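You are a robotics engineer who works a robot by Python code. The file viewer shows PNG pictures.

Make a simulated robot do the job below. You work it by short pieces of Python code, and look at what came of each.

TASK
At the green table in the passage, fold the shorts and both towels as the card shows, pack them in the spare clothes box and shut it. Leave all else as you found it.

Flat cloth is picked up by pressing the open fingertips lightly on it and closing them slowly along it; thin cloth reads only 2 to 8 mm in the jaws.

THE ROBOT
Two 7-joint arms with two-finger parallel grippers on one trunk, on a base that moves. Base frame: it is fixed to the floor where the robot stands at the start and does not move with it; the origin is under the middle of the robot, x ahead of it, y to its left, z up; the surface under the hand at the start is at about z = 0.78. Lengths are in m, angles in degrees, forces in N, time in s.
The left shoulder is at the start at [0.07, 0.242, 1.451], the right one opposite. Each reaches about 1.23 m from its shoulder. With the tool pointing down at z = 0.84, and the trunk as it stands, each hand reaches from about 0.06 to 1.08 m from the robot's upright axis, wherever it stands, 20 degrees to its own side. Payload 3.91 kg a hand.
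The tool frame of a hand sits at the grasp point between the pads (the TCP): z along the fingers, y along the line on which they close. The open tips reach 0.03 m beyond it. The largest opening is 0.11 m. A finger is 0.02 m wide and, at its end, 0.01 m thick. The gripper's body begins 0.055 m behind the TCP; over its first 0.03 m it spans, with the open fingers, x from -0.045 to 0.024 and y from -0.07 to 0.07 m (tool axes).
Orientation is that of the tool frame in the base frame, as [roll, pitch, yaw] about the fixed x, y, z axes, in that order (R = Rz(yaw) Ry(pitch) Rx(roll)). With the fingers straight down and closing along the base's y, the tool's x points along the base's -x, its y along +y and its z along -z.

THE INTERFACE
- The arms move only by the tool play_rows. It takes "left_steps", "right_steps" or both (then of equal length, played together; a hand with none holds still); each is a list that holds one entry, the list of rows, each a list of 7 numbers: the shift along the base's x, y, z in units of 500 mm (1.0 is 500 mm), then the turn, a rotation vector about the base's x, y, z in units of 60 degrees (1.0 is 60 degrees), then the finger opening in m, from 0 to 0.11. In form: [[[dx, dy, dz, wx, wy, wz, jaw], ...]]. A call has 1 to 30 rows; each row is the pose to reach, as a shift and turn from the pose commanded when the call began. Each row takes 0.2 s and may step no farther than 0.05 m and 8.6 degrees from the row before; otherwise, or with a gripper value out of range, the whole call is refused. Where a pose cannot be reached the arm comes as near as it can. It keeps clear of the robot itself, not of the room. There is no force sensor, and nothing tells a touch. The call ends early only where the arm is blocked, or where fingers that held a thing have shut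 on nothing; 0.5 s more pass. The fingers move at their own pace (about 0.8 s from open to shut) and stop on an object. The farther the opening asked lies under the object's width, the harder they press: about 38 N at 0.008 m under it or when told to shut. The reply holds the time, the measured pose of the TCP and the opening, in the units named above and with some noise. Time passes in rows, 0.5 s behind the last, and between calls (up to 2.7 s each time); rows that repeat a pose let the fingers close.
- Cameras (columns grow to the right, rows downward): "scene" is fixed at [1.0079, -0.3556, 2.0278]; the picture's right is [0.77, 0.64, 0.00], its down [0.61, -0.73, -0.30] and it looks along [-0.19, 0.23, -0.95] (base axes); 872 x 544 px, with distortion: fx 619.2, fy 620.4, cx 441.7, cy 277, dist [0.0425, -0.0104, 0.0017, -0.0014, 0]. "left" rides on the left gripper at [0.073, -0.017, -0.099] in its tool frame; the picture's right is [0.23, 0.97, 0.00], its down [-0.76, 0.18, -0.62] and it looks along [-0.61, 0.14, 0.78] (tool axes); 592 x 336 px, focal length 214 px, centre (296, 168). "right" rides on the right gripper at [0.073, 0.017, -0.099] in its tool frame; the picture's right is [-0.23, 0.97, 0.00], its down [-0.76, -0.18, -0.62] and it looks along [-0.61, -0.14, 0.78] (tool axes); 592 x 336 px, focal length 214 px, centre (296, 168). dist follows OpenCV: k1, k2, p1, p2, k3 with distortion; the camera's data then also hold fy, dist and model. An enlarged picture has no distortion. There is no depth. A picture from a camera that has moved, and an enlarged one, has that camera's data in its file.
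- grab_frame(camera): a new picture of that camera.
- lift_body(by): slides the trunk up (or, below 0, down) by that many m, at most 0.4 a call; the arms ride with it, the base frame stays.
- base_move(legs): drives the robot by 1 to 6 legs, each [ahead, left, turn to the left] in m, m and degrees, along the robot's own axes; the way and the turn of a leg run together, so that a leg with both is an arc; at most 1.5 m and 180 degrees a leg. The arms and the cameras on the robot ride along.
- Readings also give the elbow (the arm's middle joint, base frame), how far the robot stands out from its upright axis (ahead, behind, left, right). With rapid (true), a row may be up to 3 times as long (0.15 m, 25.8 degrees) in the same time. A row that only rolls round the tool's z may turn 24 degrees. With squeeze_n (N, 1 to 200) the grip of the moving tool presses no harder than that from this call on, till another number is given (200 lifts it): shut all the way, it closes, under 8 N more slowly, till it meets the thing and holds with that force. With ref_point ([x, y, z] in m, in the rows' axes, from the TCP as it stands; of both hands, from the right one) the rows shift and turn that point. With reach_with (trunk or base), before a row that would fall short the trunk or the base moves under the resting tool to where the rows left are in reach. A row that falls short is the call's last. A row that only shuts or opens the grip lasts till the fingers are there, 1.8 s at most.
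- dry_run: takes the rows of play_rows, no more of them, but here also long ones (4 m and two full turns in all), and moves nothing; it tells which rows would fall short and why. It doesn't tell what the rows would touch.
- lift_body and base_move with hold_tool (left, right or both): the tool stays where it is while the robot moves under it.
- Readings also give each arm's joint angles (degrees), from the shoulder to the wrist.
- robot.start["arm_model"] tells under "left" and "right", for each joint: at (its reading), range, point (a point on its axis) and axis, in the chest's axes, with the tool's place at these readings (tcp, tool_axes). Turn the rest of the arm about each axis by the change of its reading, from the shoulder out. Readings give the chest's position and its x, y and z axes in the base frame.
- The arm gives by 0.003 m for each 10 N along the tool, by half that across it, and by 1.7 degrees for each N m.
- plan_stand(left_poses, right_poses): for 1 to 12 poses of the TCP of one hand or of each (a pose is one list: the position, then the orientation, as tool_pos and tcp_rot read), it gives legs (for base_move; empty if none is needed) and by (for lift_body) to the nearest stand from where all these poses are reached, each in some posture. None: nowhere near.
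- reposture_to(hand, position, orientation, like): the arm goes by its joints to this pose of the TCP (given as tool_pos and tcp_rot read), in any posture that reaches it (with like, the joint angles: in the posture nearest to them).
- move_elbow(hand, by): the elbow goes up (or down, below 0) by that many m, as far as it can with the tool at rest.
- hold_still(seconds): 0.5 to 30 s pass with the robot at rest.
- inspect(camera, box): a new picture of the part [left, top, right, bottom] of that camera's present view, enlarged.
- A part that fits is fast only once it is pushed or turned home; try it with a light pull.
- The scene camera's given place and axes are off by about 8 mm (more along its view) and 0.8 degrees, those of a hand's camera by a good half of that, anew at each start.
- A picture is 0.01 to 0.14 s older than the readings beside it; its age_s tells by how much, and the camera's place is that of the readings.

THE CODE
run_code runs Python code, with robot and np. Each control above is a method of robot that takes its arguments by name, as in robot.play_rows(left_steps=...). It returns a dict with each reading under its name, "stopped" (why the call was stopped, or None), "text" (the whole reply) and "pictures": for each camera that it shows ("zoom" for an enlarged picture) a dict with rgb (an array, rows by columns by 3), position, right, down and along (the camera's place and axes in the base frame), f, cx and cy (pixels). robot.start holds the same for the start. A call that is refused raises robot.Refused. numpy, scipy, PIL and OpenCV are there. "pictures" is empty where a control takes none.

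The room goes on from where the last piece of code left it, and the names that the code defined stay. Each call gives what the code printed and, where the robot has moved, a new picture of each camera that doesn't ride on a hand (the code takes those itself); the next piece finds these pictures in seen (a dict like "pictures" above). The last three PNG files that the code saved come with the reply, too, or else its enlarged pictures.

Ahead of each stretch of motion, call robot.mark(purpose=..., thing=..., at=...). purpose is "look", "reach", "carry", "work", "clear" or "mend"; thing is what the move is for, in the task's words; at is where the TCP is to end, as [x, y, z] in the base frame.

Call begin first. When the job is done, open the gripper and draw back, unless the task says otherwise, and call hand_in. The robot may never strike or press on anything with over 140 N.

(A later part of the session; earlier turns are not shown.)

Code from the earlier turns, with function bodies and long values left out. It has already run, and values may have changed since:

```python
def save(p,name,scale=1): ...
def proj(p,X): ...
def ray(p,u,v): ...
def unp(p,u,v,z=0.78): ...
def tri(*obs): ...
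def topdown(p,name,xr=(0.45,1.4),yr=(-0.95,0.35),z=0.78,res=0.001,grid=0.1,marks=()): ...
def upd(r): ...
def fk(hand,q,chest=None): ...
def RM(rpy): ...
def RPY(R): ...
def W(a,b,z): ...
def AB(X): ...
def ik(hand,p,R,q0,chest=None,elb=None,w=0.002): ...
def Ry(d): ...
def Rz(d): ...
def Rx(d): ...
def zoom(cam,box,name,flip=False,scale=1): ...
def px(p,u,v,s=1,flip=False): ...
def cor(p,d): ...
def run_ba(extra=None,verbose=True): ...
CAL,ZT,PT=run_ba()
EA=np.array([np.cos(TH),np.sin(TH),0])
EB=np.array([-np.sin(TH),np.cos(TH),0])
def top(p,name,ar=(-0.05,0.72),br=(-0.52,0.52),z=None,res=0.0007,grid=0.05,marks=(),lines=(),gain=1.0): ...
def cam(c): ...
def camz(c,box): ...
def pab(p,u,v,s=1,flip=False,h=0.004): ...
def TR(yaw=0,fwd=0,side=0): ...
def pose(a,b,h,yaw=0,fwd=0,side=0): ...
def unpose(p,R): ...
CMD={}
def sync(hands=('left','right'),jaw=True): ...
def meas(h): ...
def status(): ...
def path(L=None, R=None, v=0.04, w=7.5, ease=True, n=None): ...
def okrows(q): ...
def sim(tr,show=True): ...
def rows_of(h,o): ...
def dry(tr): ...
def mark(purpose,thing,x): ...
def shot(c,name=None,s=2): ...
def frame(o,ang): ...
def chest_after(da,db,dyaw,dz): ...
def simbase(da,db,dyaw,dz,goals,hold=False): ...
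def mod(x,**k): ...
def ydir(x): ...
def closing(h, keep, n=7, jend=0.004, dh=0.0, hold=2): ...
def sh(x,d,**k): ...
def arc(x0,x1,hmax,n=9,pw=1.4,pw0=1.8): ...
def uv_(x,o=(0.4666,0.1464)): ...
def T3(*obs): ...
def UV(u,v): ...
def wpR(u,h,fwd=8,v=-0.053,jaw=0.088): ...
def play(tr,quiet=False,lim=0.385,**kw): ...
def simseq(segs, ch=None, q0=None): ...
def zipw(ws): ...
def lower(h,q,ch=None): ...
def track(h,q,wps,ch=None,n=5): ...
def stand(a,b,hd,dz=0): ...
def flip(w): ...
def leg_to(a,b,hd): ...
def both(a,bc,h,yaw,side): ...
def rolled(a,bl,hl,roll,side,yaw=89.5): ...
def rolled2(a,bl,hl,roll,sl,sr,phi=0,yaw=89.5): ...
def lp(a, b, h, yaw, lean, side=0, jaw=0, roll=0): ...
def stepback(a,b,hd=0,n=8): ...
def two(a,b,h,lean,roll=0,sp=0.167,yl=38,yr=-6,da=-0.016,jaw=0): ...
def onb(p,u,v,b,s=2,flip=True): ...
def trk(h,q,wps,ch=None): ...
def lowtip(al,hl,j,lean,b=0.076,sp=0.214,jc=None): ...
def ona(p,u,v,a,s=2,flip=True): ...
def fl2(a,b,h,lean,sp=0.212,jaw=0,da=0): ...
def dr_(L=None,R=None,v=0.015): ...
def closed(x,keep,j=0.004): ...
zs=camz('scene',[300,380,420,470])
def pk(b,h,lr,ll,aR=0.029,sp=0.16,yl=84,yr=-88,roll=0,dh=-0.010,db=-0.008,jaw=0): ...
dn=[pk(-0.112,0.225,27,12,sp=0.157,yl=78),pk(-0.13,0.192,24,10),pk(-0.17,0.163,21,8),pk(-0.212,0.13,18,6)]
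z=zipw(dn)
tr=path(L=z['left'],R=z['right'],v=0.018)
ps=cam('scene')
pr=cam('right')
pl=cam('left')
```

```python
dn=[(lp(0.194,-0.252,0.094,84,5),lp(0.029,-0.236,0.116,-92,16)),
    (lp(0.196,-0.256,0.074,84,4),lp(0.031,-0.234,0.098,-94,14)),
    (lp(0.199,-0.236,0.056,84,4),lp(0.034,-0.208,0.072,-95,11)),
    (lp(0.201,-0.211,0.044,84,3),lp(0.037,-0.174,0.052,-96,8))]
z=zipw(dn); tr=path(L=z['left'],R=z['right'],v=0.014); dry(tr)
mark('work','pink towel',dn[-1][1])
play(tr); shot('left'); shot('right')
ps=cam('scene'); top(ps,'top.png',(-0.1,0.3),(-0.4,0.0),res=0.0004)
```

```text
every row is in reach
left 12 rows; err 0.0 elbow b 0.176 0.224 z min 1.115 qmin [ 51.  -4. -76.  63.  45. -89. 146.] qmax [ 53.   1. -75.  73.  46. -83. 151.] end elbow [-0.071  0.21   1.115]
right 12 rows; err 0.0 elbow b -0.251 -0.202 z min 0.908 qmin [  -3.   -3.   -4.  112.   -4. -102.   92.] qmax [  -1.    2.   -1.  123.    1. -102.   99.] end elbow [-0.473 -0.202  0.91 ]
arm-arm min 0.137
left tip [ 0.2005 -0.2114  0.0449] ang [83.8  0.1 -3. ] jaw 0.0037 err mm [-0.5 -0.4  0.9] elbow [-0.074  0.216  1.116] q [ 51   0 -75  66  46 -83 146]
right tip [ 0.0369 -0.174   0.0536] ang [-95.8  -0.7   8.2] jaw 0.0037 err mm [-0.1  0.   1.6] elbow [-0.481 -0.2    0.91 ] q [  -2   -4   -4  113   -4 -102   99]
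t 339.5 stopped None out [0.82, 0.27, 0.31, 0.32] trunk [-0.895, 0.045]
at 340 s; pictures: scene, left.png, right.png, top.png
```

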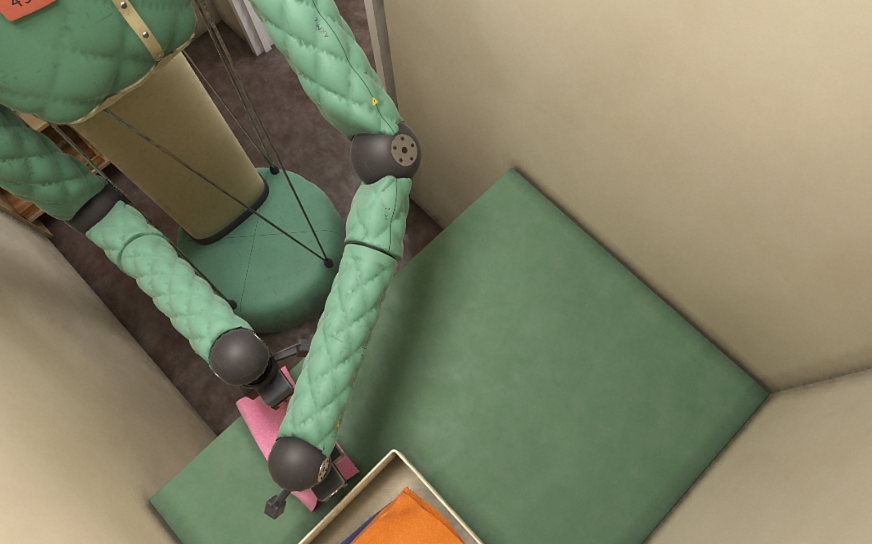

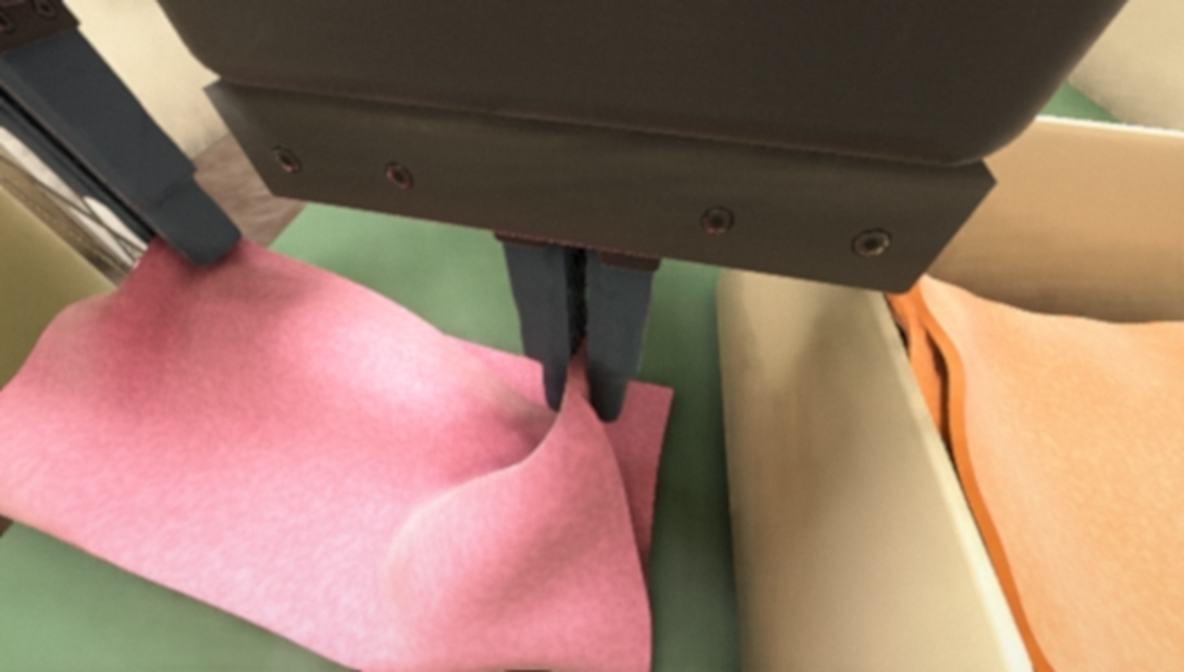

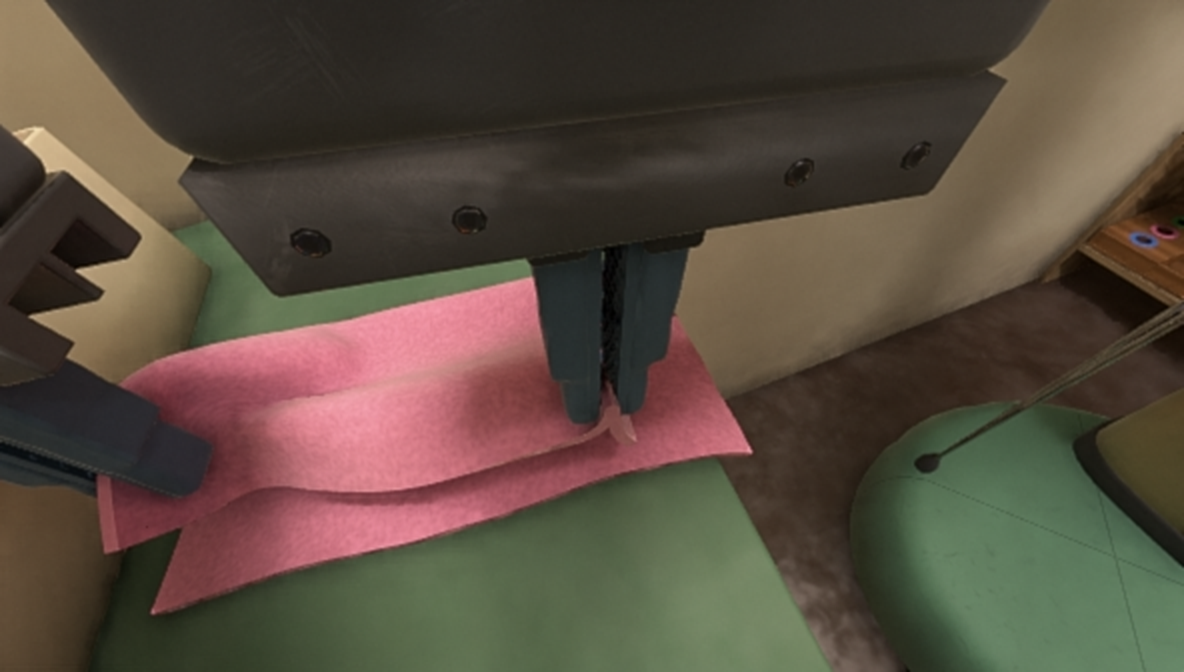

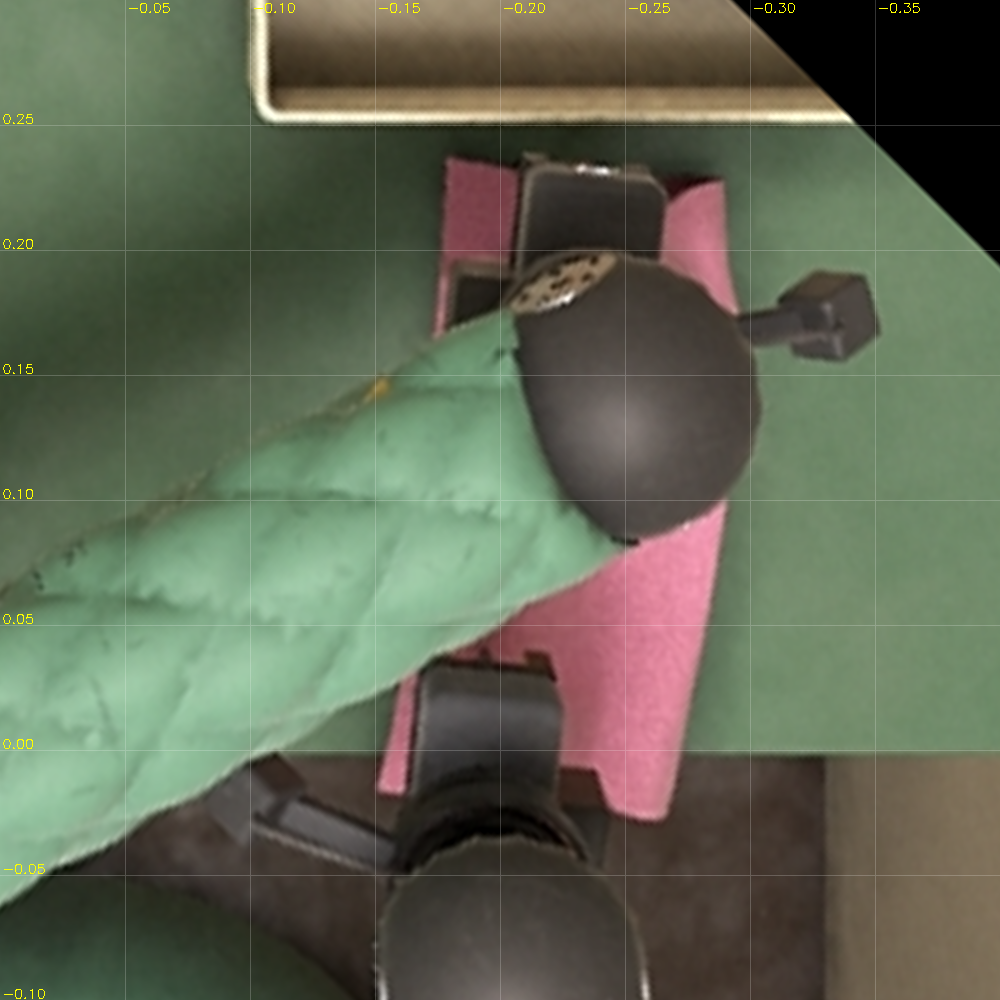

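```python
l=mod(CMD['left'],db=0.002,dh=0.003); r_=mod(CMD['right'],dh=0.004)
L2=[l,mod(l,jaw=0.045),mod(l,jaw=0.05,dh=0.006),mod(l,jaw=0.05,dh=0.03,db=0.005),mod(l,jaw=0.05,dh=0.065,db=0.025,da=-0.005,dside=-3)]
R2=[r_,mod(r_,jaw=0.055),mod(r_,jaw=0.06,dh=0.004),mod(r_,jaw=0.06,dh=0.02,da=-0.012,dside=4),mod(r_,jaw=0.06,dh=0.03,da=-0.04,db=-0.008,dside=10)]
mark('clear','pink towel',R2[-1])
play({'left':np.array(L2),'right':np.array(R2)},quiet=True); status(); shot('left'); shot('right')
ps=cam('scene'); top(ps,'top.png',(-0.1,0.3),(-0.4,0.0),res=0.0004)
```

```text
left tip [ 0.1945 -0.1847  0.115 ] ang [83.8  0.3 -5.8] jaw 0.0496 err mm [-1.5 -0.7  3. ] elbow [-0.062  0.263  1.13 ] q [ 53   5 -74  78  46 -89 150]
right tip [-0.005  -0.1818  0.0878] ang [-96.   -0.8  17.8] jaw 0.0598 err mm [-2.   0.2  1.8] elbow [-0.549 -0.211  0.911] q [ -9  -2  -6 123  -6 -96 100]
t 342.1 stopped None out [0.81, 0.27, 0.34, 0.31] trunk [-0.895, 0.045]
at 342 s; pictures: scene, left.png, right.png, top.png
```

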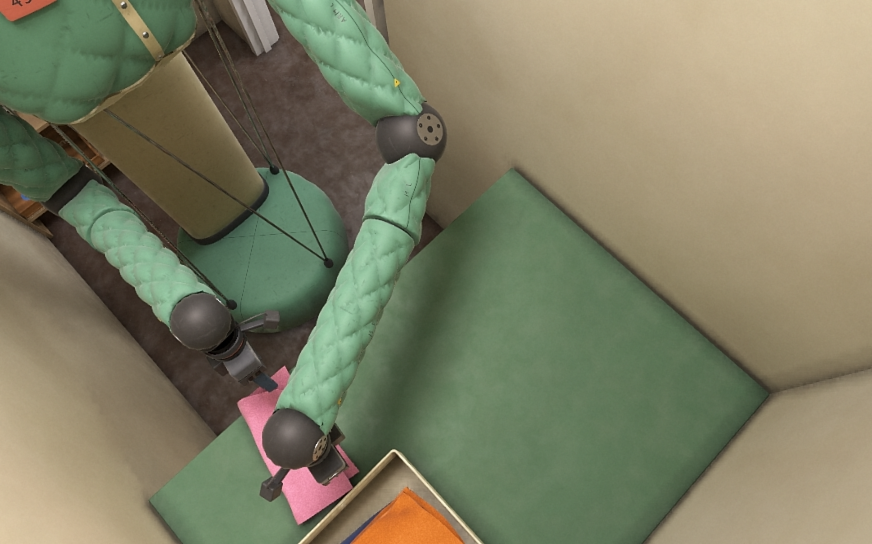

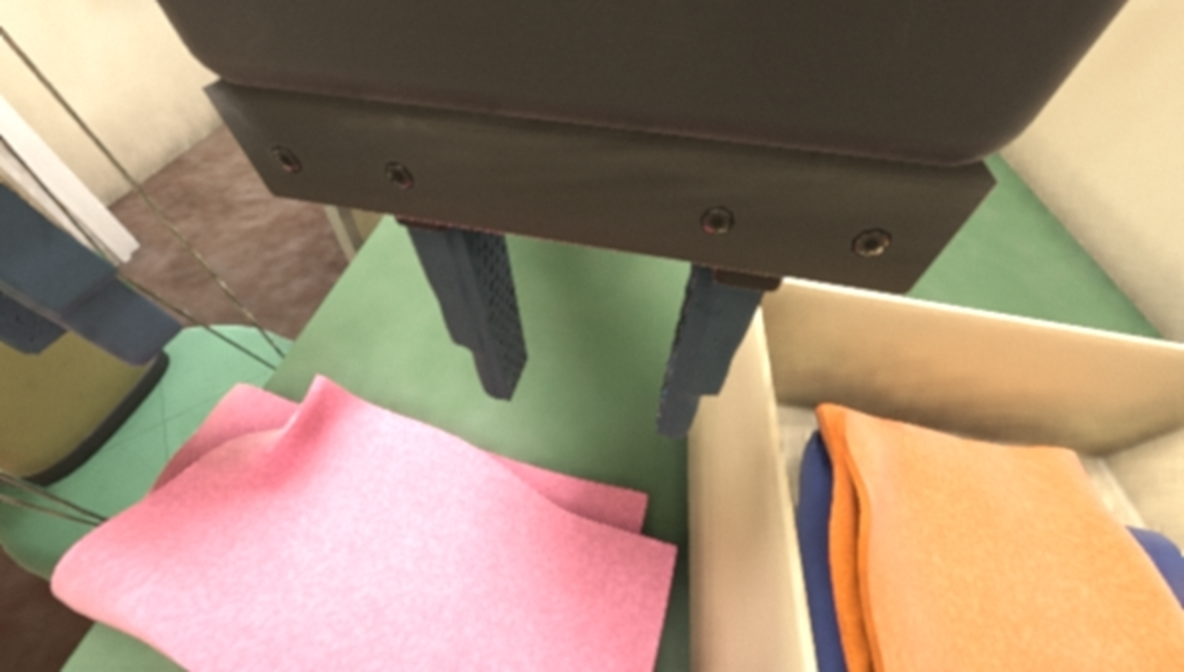

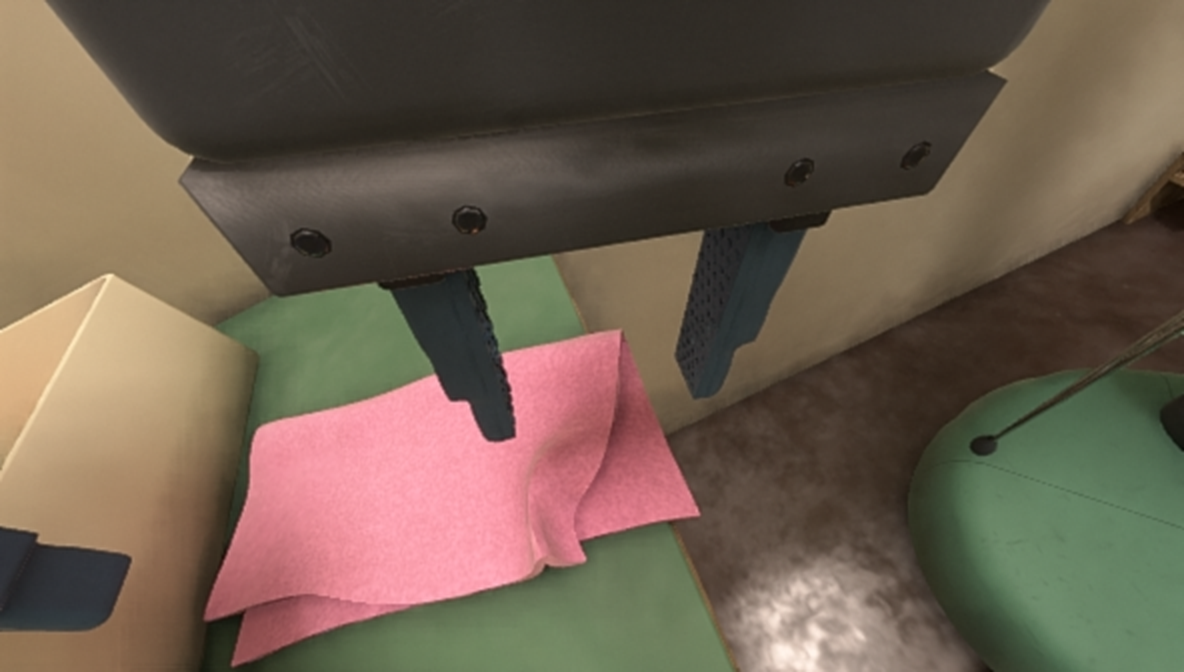

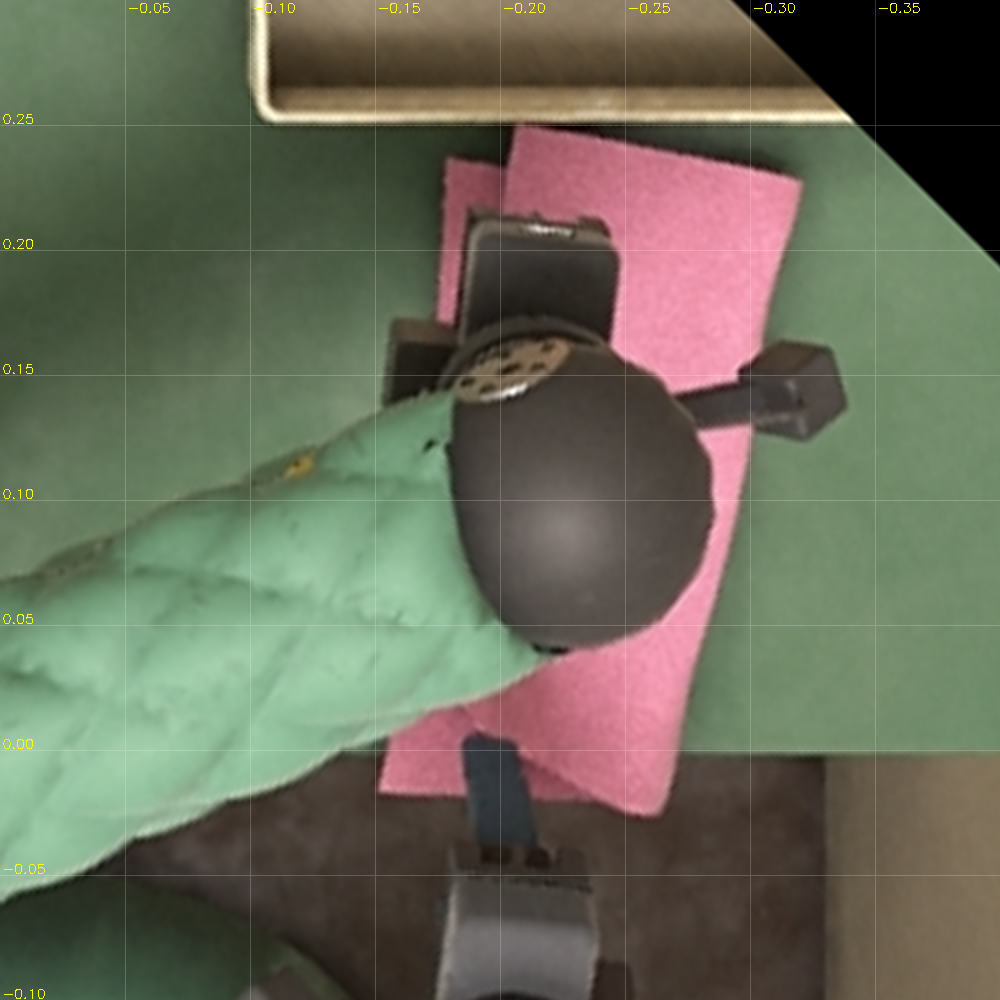

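```python
pr=cam('right'); pl=cam('left')
print('far top corner',T3((pr,205,619,2,True),(pl,677,547,2,True)))
print('ridge',T3((pr,543,556,2,True),(pl,320,377,2,True)))
print('near bottom corner',T3((pr,699,516,2,True),(pl,238,384,2,True)))
print('near top corner',[np.round(pab(pr,585,562,2,True,h)[:2],4) for h in (0.007,0.012)])
Zr=cor(zoom('right',[220,20,420,190],'zr.png',True,2),CAL['right'])
top(pr,'tr.png',(-0.06,0.27),(-0.34,-0.12),ZT+0.007,res=0.0003,grid=0.02)
```

```text
far top corner (array([ 0.2539, -0.2055,  0.0106]), array([1.6, 1.6]))
ridge (array([ 0.0497, -0.1538,  0.0316]), array([1.6, 1.6]))
near bottom corner (array([-0.0161, -0.1495, -0.0023]), array([0.8, 0.8]))
near top corner [array([ 0.0392, -0.1512]), array([ 0.0378, -0.1502])]
at 342 s; pictures: zr.png, tr.png
```

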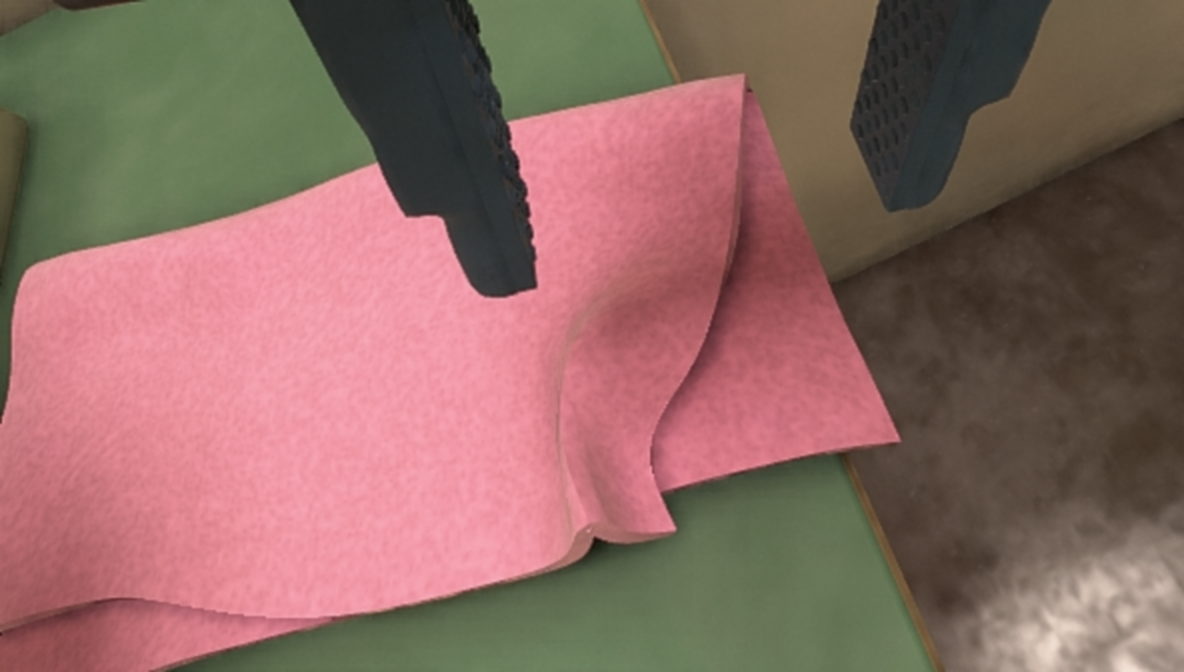

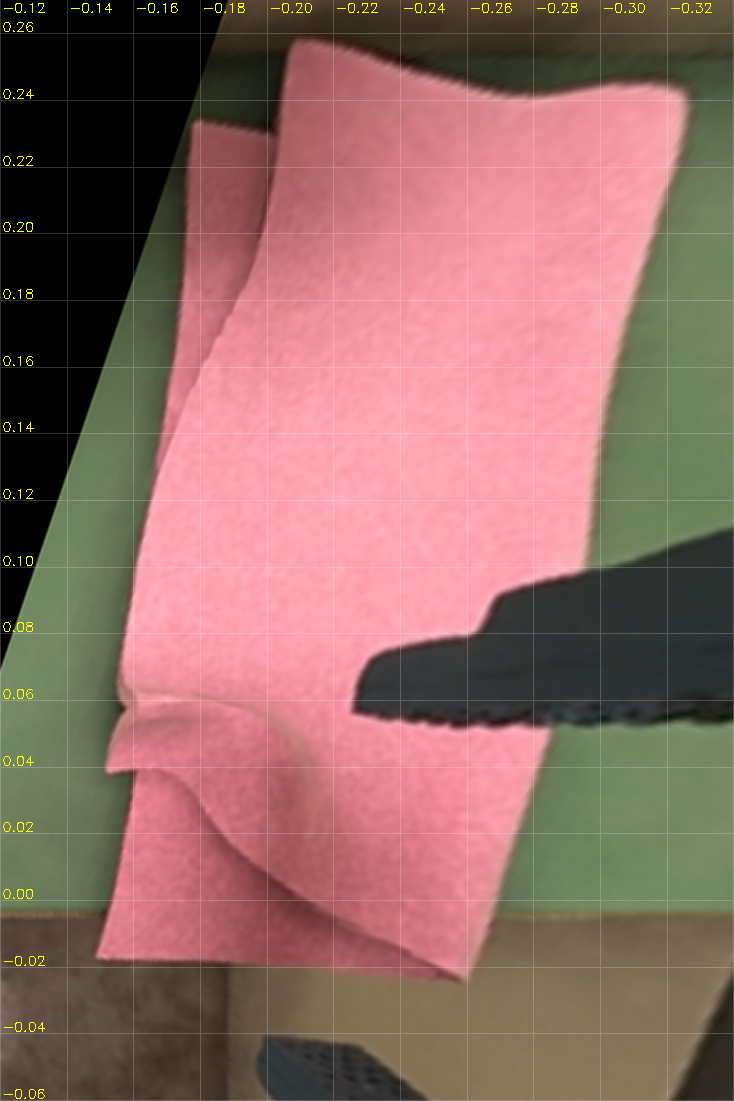

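```python
def ft(al,b,hl,j,lean,yaw=-96,jc=None):
    # pose from the near (lower) pad's tip
    x=np.array(lp(0,0,0,yaw,lean,jaw=j if jc is None else jc)); R=TR(*x[3:6]); y=R[:,1]; y=np.array([y@EA,y@EB,y[2]]); y=y if y[0]>0 else -y
    x[:3]=np.array([al,b,hl])+y*j/2; return x
pin=lp(0.212,-0.181,0.004,84,10,jaw=0.0)
seq=[(lp(0.204,-0.181,0.05,84,10,jaw=0.012),ft(0.03,-0.183,0.045,0.06,21)),(mod(pin,h=0.014),ft(0.041,-0.183,0.02,0.06,22)),(pin,ft(0.041,-0.183,0.0085,0.06,22))]
z=zipw(seq); tr=path(L=z['left'],R=z['right'],v=[0.025,0.018,0.007]); dry(tr)
mark('work','pink towel',seq[-1][1])
play(tr,quiet=True); status(); shot('right','r0.png')
play(path(R=[ft(0.003,-0.180,0.0085,0.06,22)],v=0.007),quiet=True); status(); shot('right'); shot('left')
```

```text
every row is in reach
left tip [ 0.2119 -0.1813  0.0059] ang [83.8  1.2 -9.8] jaw 0.0 err mm [-0.1 -0.3  1.9] elbow [-0.085  0.241  1.1  ] q [ 49   3 -78  67  39 -78 148]
right tip [ 0.0674 -0.1858  0.0224] ang [-95.6  -2.   21.7] jaw 0.0597 err mm [-1.3  0.3  2.7] elbow [-0.511 -0.215  0.908] q [ -5  -2  -4 111  -4 -84  99]
t 344.8 stopped None out [0.82, 0.27, 0.32, 0.31] trunk [-0.895, 0.045]
left tip [ 0.2117 -0.1815  0.0058] ang [83.9  1.2 -9.7] jaw 0.0 err mm [-0.3 -0.5  1.8] elbow [-0.085  0.241  1.1  ] q [ 49   3 -78  67  39 -78 148]
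right tip [ 0.0302 -0.183   0.0213] ang [-95.6  -2.   21.7] jaw 0.0598 err mm [-0.4  0.2  1.6] elbow [-0.548 -0.215  0.91 ] q [ -9  -2  -5 115  -4 -84 100]
t 347.4 stopped None out [0.82, 0.27, 0.32, 0.31] trunk [-0.895, 0.045]
at 347 s; pictures: scene, r0.png, right.png, left.png
```

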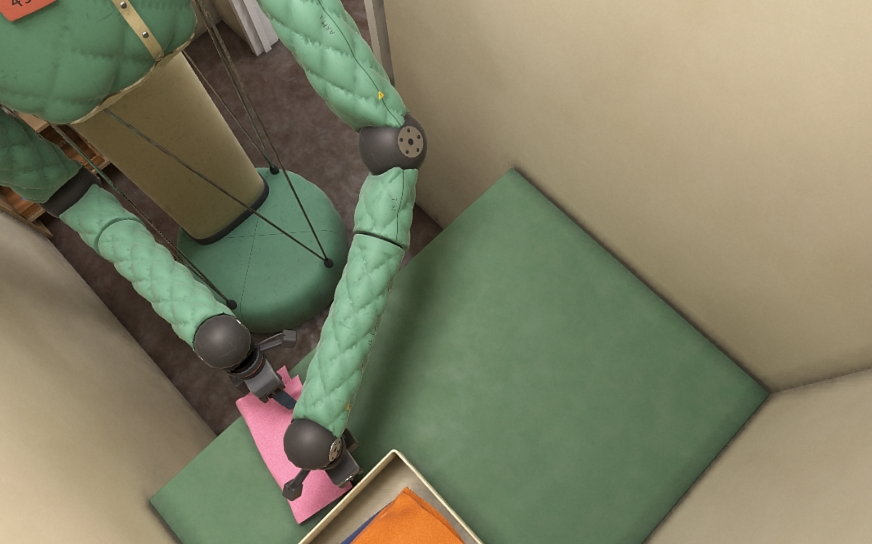

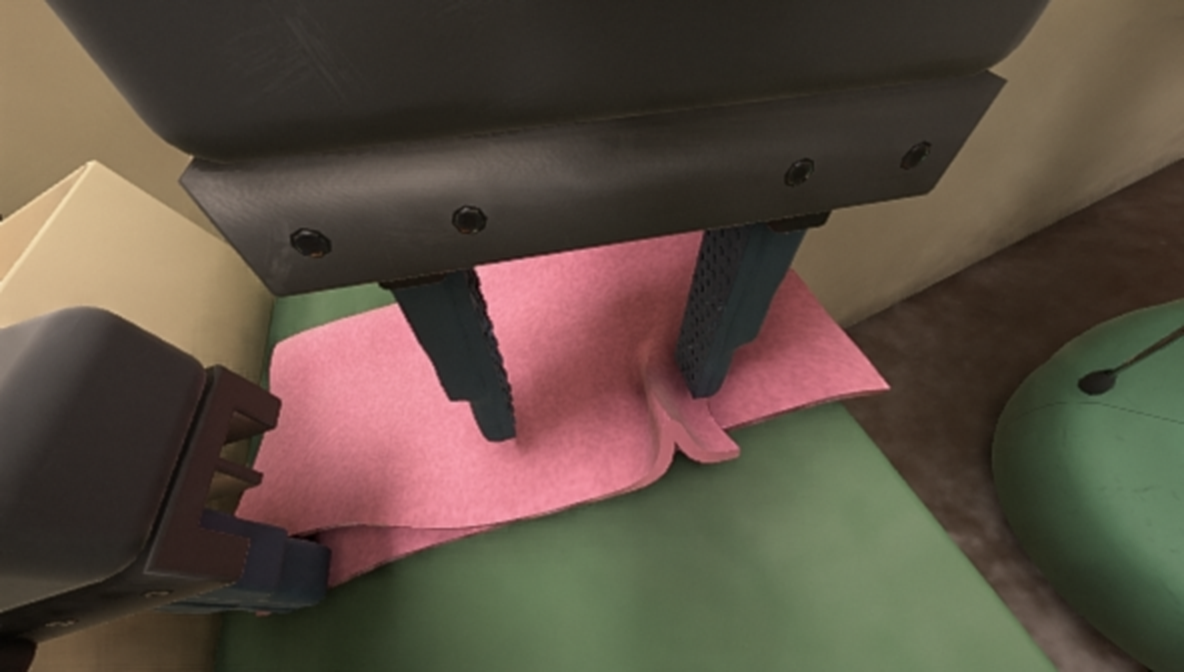

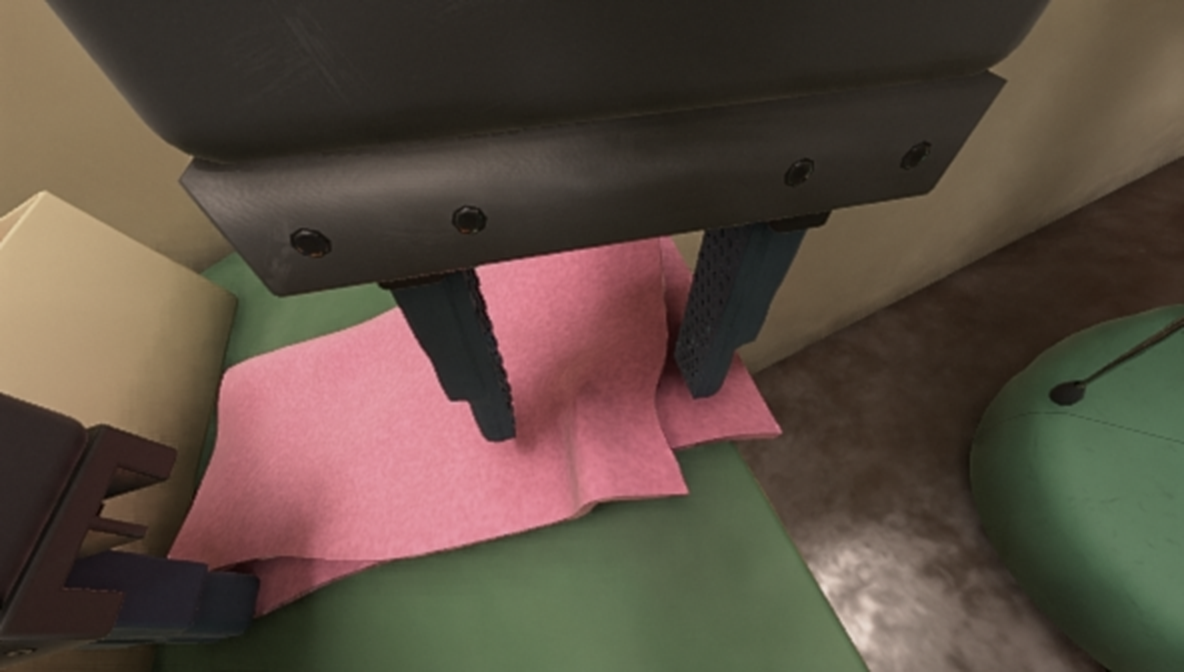

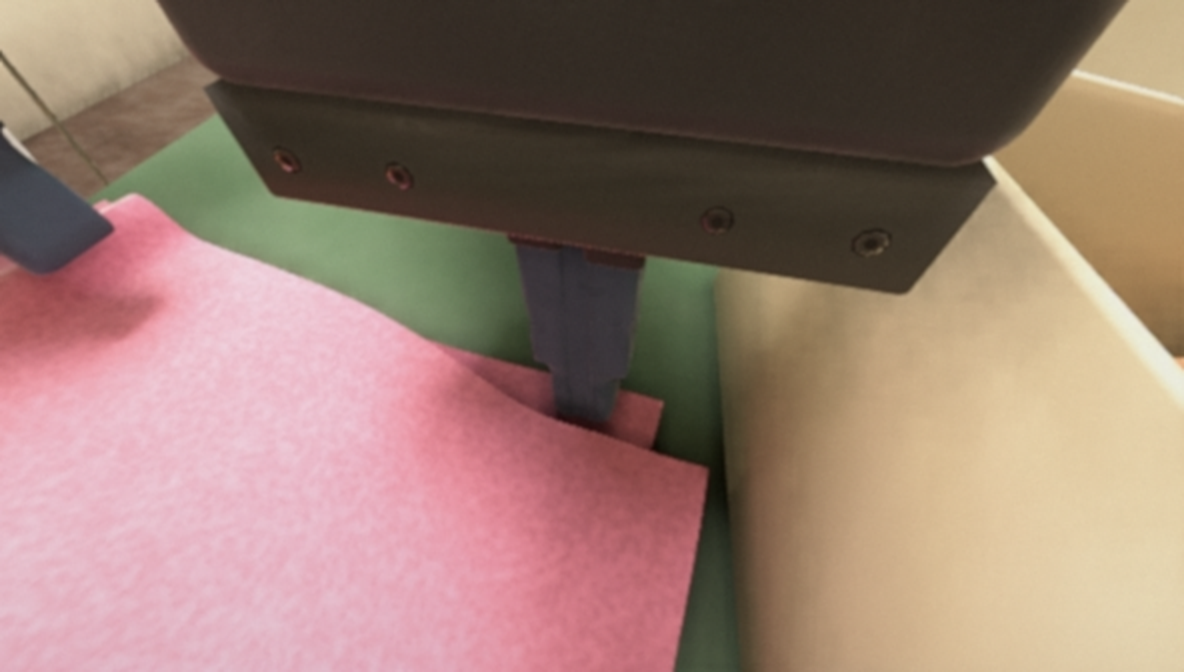

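```python
pr=cam('right'); pl=cam('left')
Zr=cor(zoom('right',[170,50,350,200],'zr.png',True,2),CAL['right'])
top(pr,'tr.png',(-0.06,0.27),(-0.34,-0.12),ZT+0.007,res=0.0003,grid=0.02)
zs=camz('scene',[220,340,400,540]); top(zs,'top.png',(-0.06,0.27),(-0.34,-0.12),ZT+0.007,res=0.0003,grid=0.02)
```

```text
at 347 s; pictures: zr.png, tr.png, top.png
```

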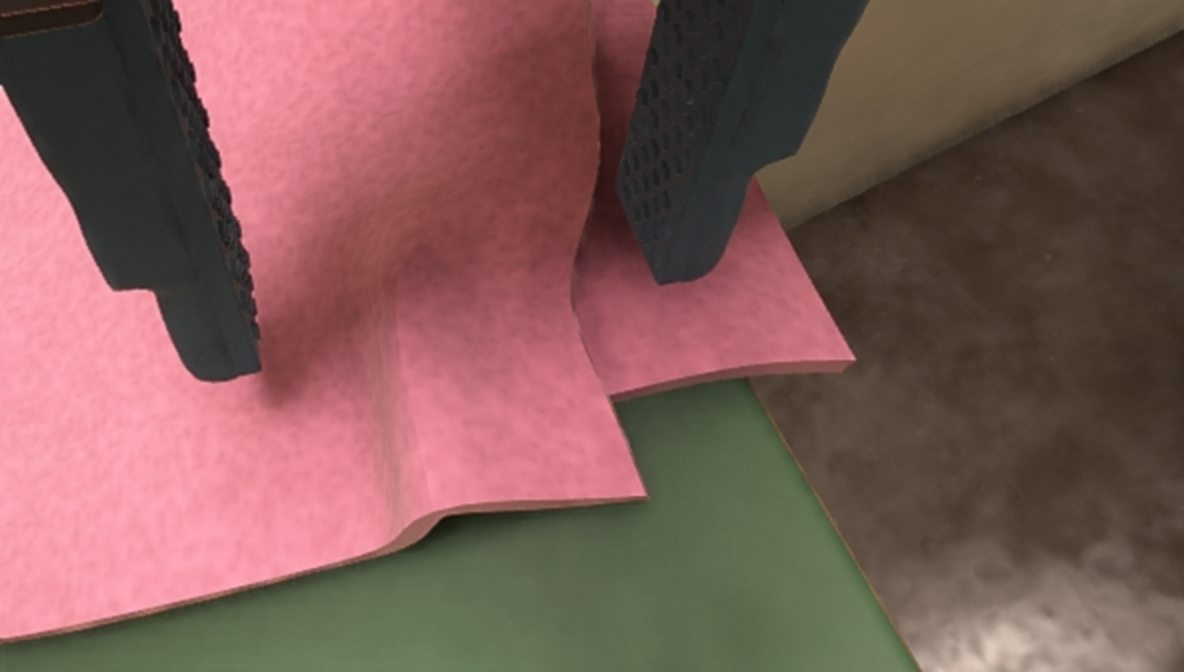

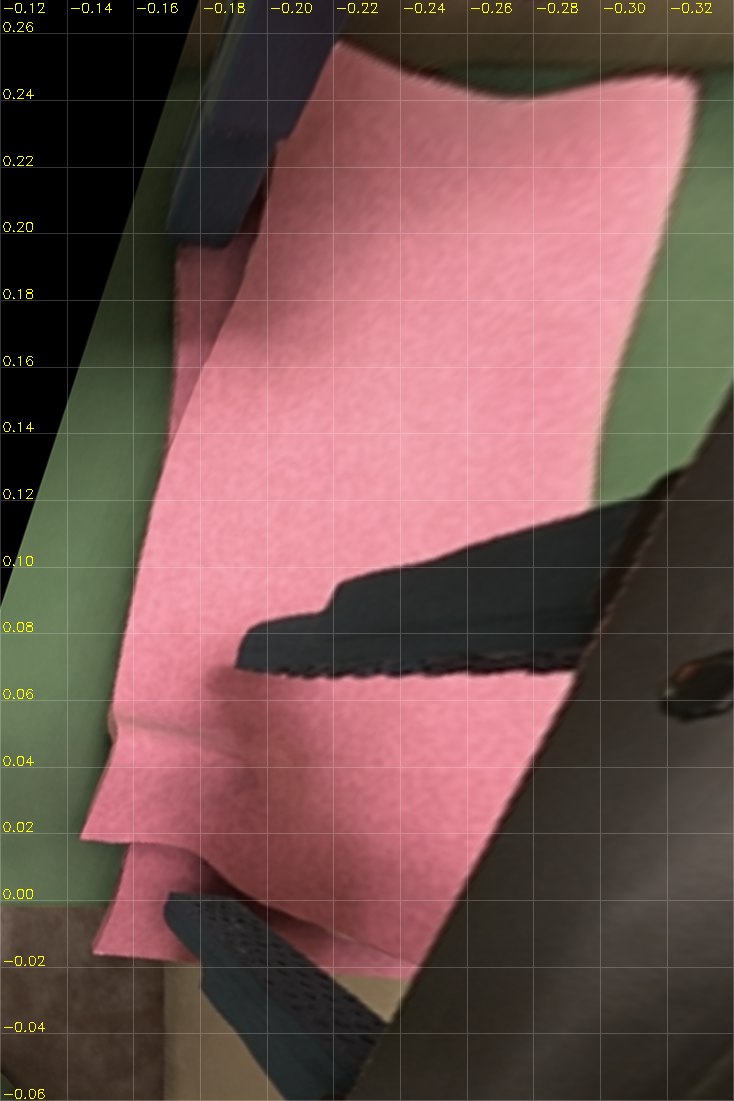

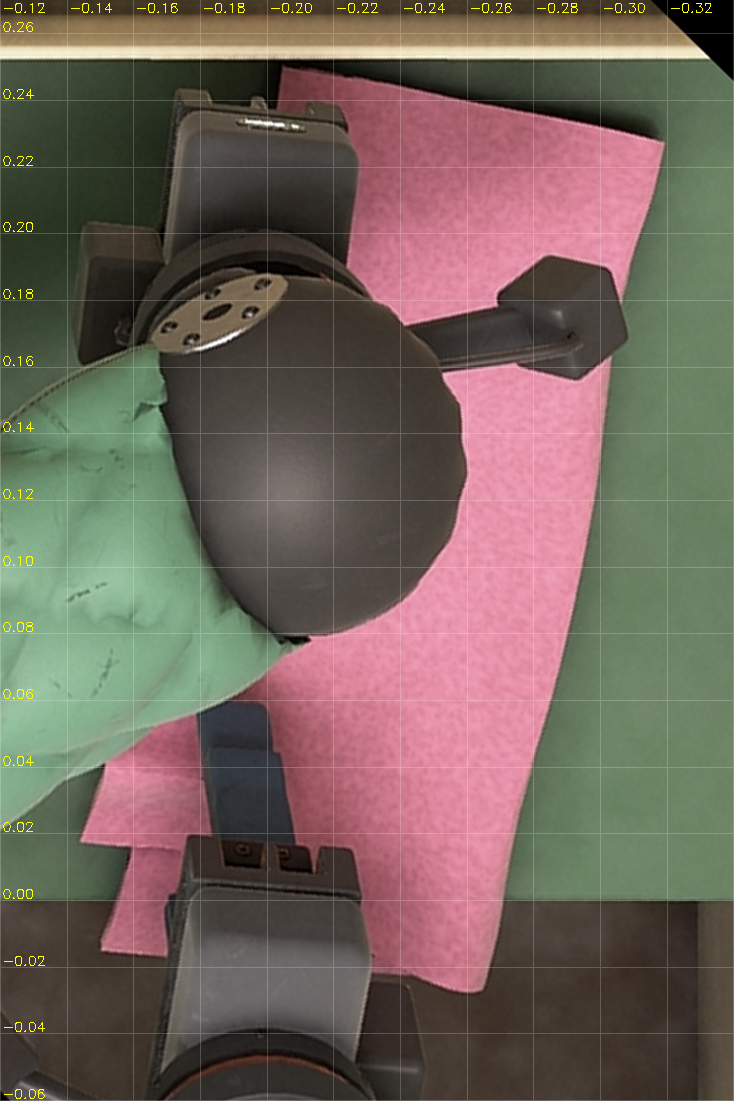

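```python
w=[lp(0.034,-0.176,0.036,-96,12,jaw=0.03),lp(0.036,-0.168,0.022,-96,3,jaw=0.0),lp(0.036,-0.168,0.0058,-96,2,jaw=0.0)]
mark('work','pink towel',w[-1])
play(path(R=w,v=[0.012,0.012,0.007]),quiet=True); status(); shot('right','r0.png')
play(path(R=[lp(0.004,-0.173,0.0058,-96,2,jaw=0.0)],v=0.007),quiet=True); status(); shot('right')
zs=camz('scene',[220,340,400,540]); top(zs,'top.png',(-0.06,0.27),(-0.34,-0.12),ZT+0.007,res=0.0003,grid=0.02)
```

```text
left tip [ 0.2118 -0.1814  0.0058] ang [83.8  1.2 -9.8] jaw 0.0 err mm [-0.2 -0.4  1.8] elbow [-0.085  0.241  1.1  ] q [ 49   3 -78  67  39 -78 148]
right tip [ 0.0357 -0.1679  0.0081] ang [-96.1  -0.2   2. ] jaw 0.0 err mm [-0.3  0.1  2.3] elbow [-0.469 -0.199  0.91 ] q [  -1   -4   -4  107   -4 -104  100]
t 349.2 stopped None out [0.82, 0.27, 0.32, 0.32] trunk [-0.895, 0.045]
left tip [ 0.2116 -0.1814  0.0058] ang [83.9  1.2 -9.7] jaw 0.0 err mm [-0.4 -0.4  1.8] elbow [-0.085  0.241  1.1  ] q [ 49   3 -78  67  39 -78 148]
right tip [ 0.0047 -0.1726  0.0082] ang [-96.   -0.2   2.2] jaw 0.0 err mm [0.7 0.4 2.4] elbow [-0.5   -0.2    0.909] q [  -4   -4   -4  110   -4 -104   99]
t 350.7 stopped None out [0.82, 0.27, 0.32, 0.32] trunk [-0.895, 0.045]
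at 351 s; pictures: scene, r0.png, right.png, top.png
```

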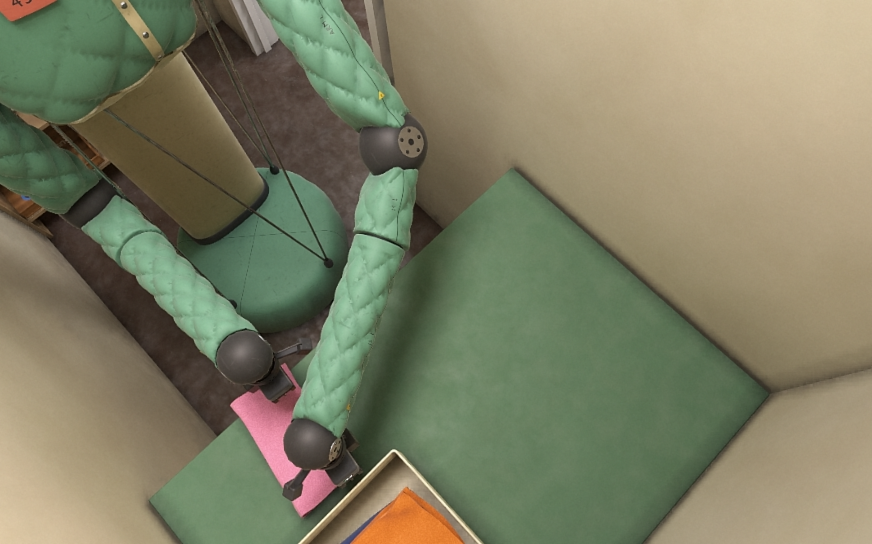

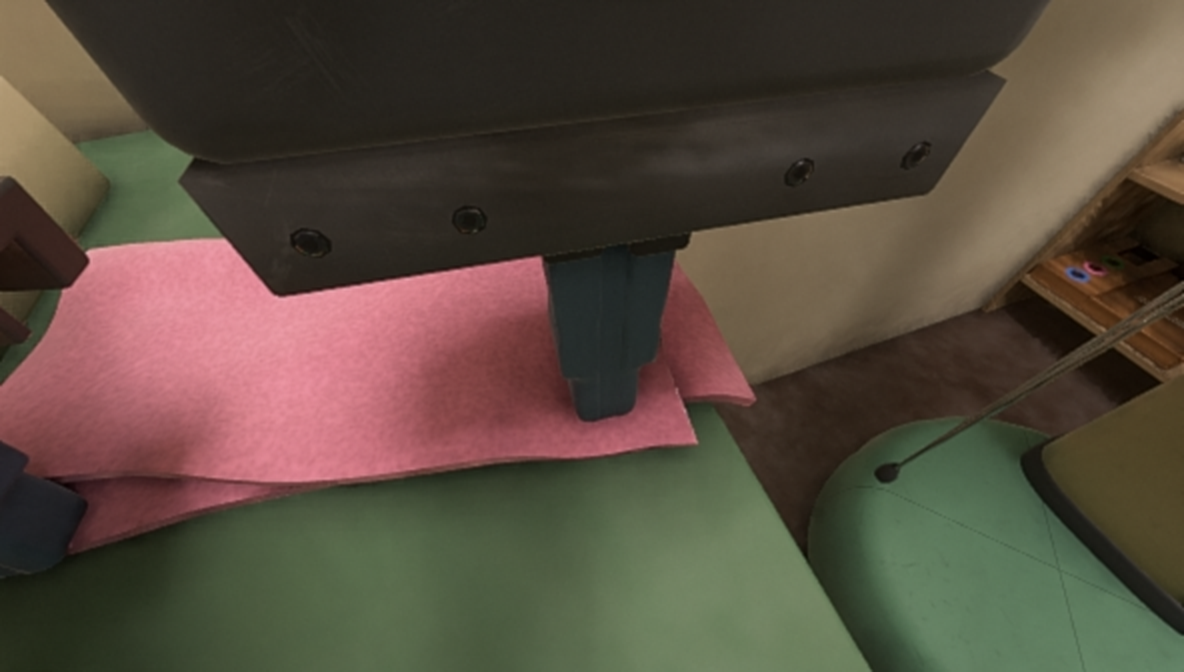

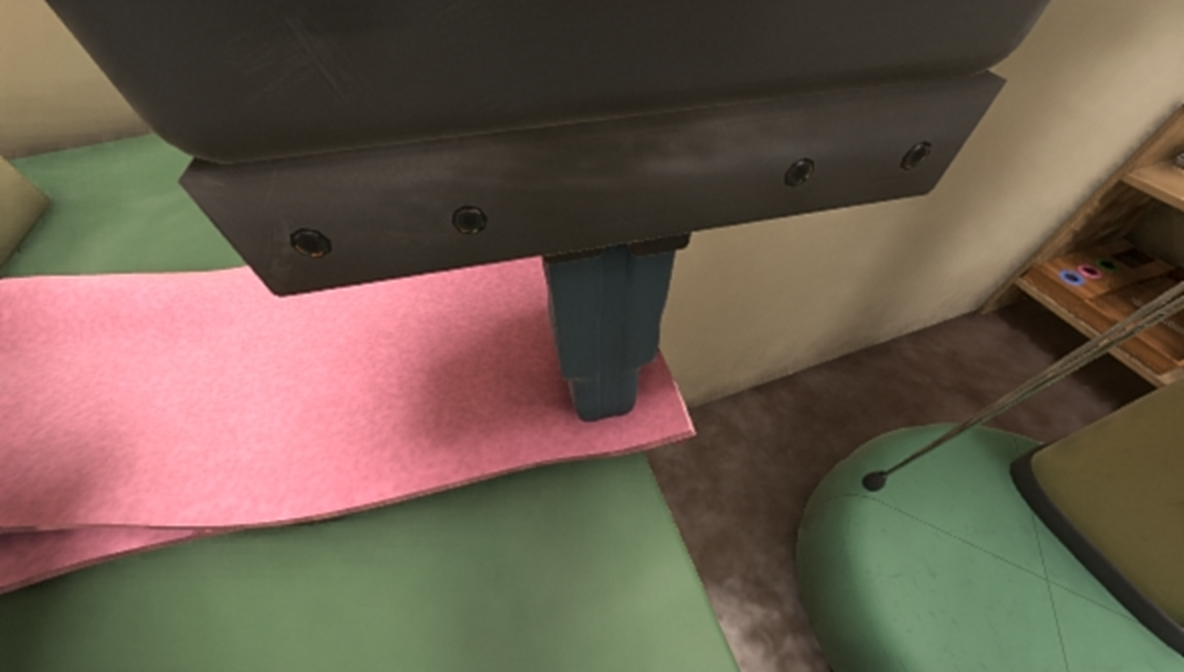

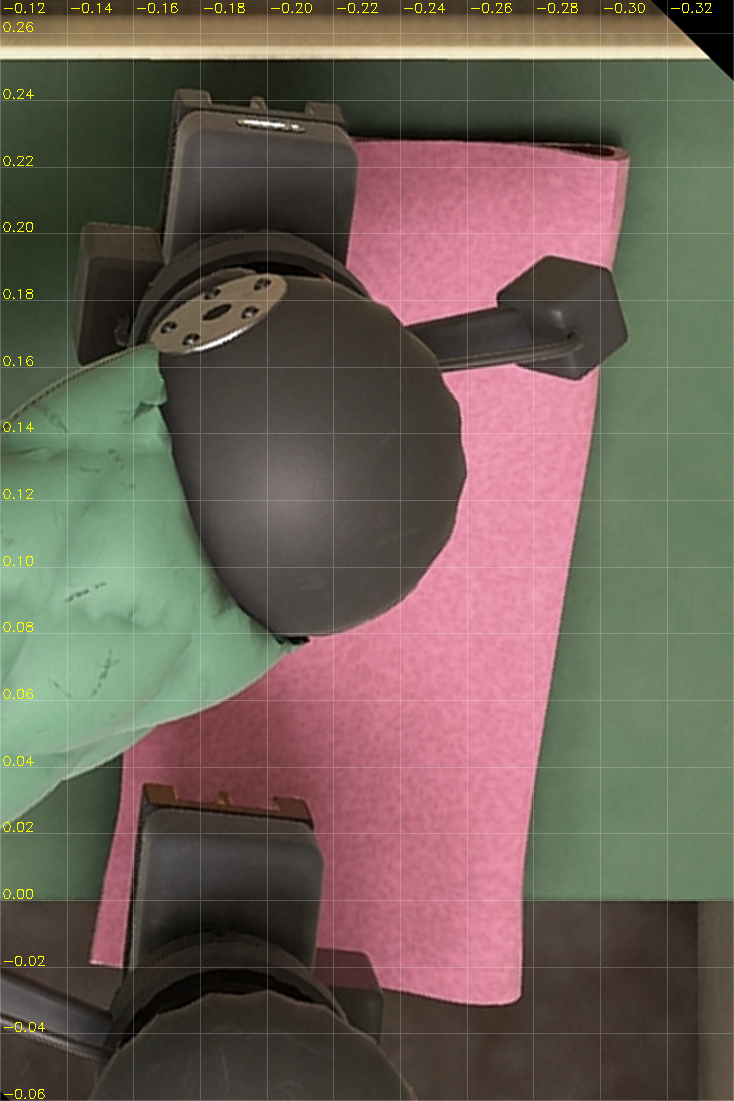

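```python
shot('left'); pl=cam('left'); top(pl,'tl.png',(0.08,0.27),(-0.27,-0.14),ZT+0.007,res=0.0002,grid=0.01)
```

```text
at 351 s; pictures: left.png, tl.png
```

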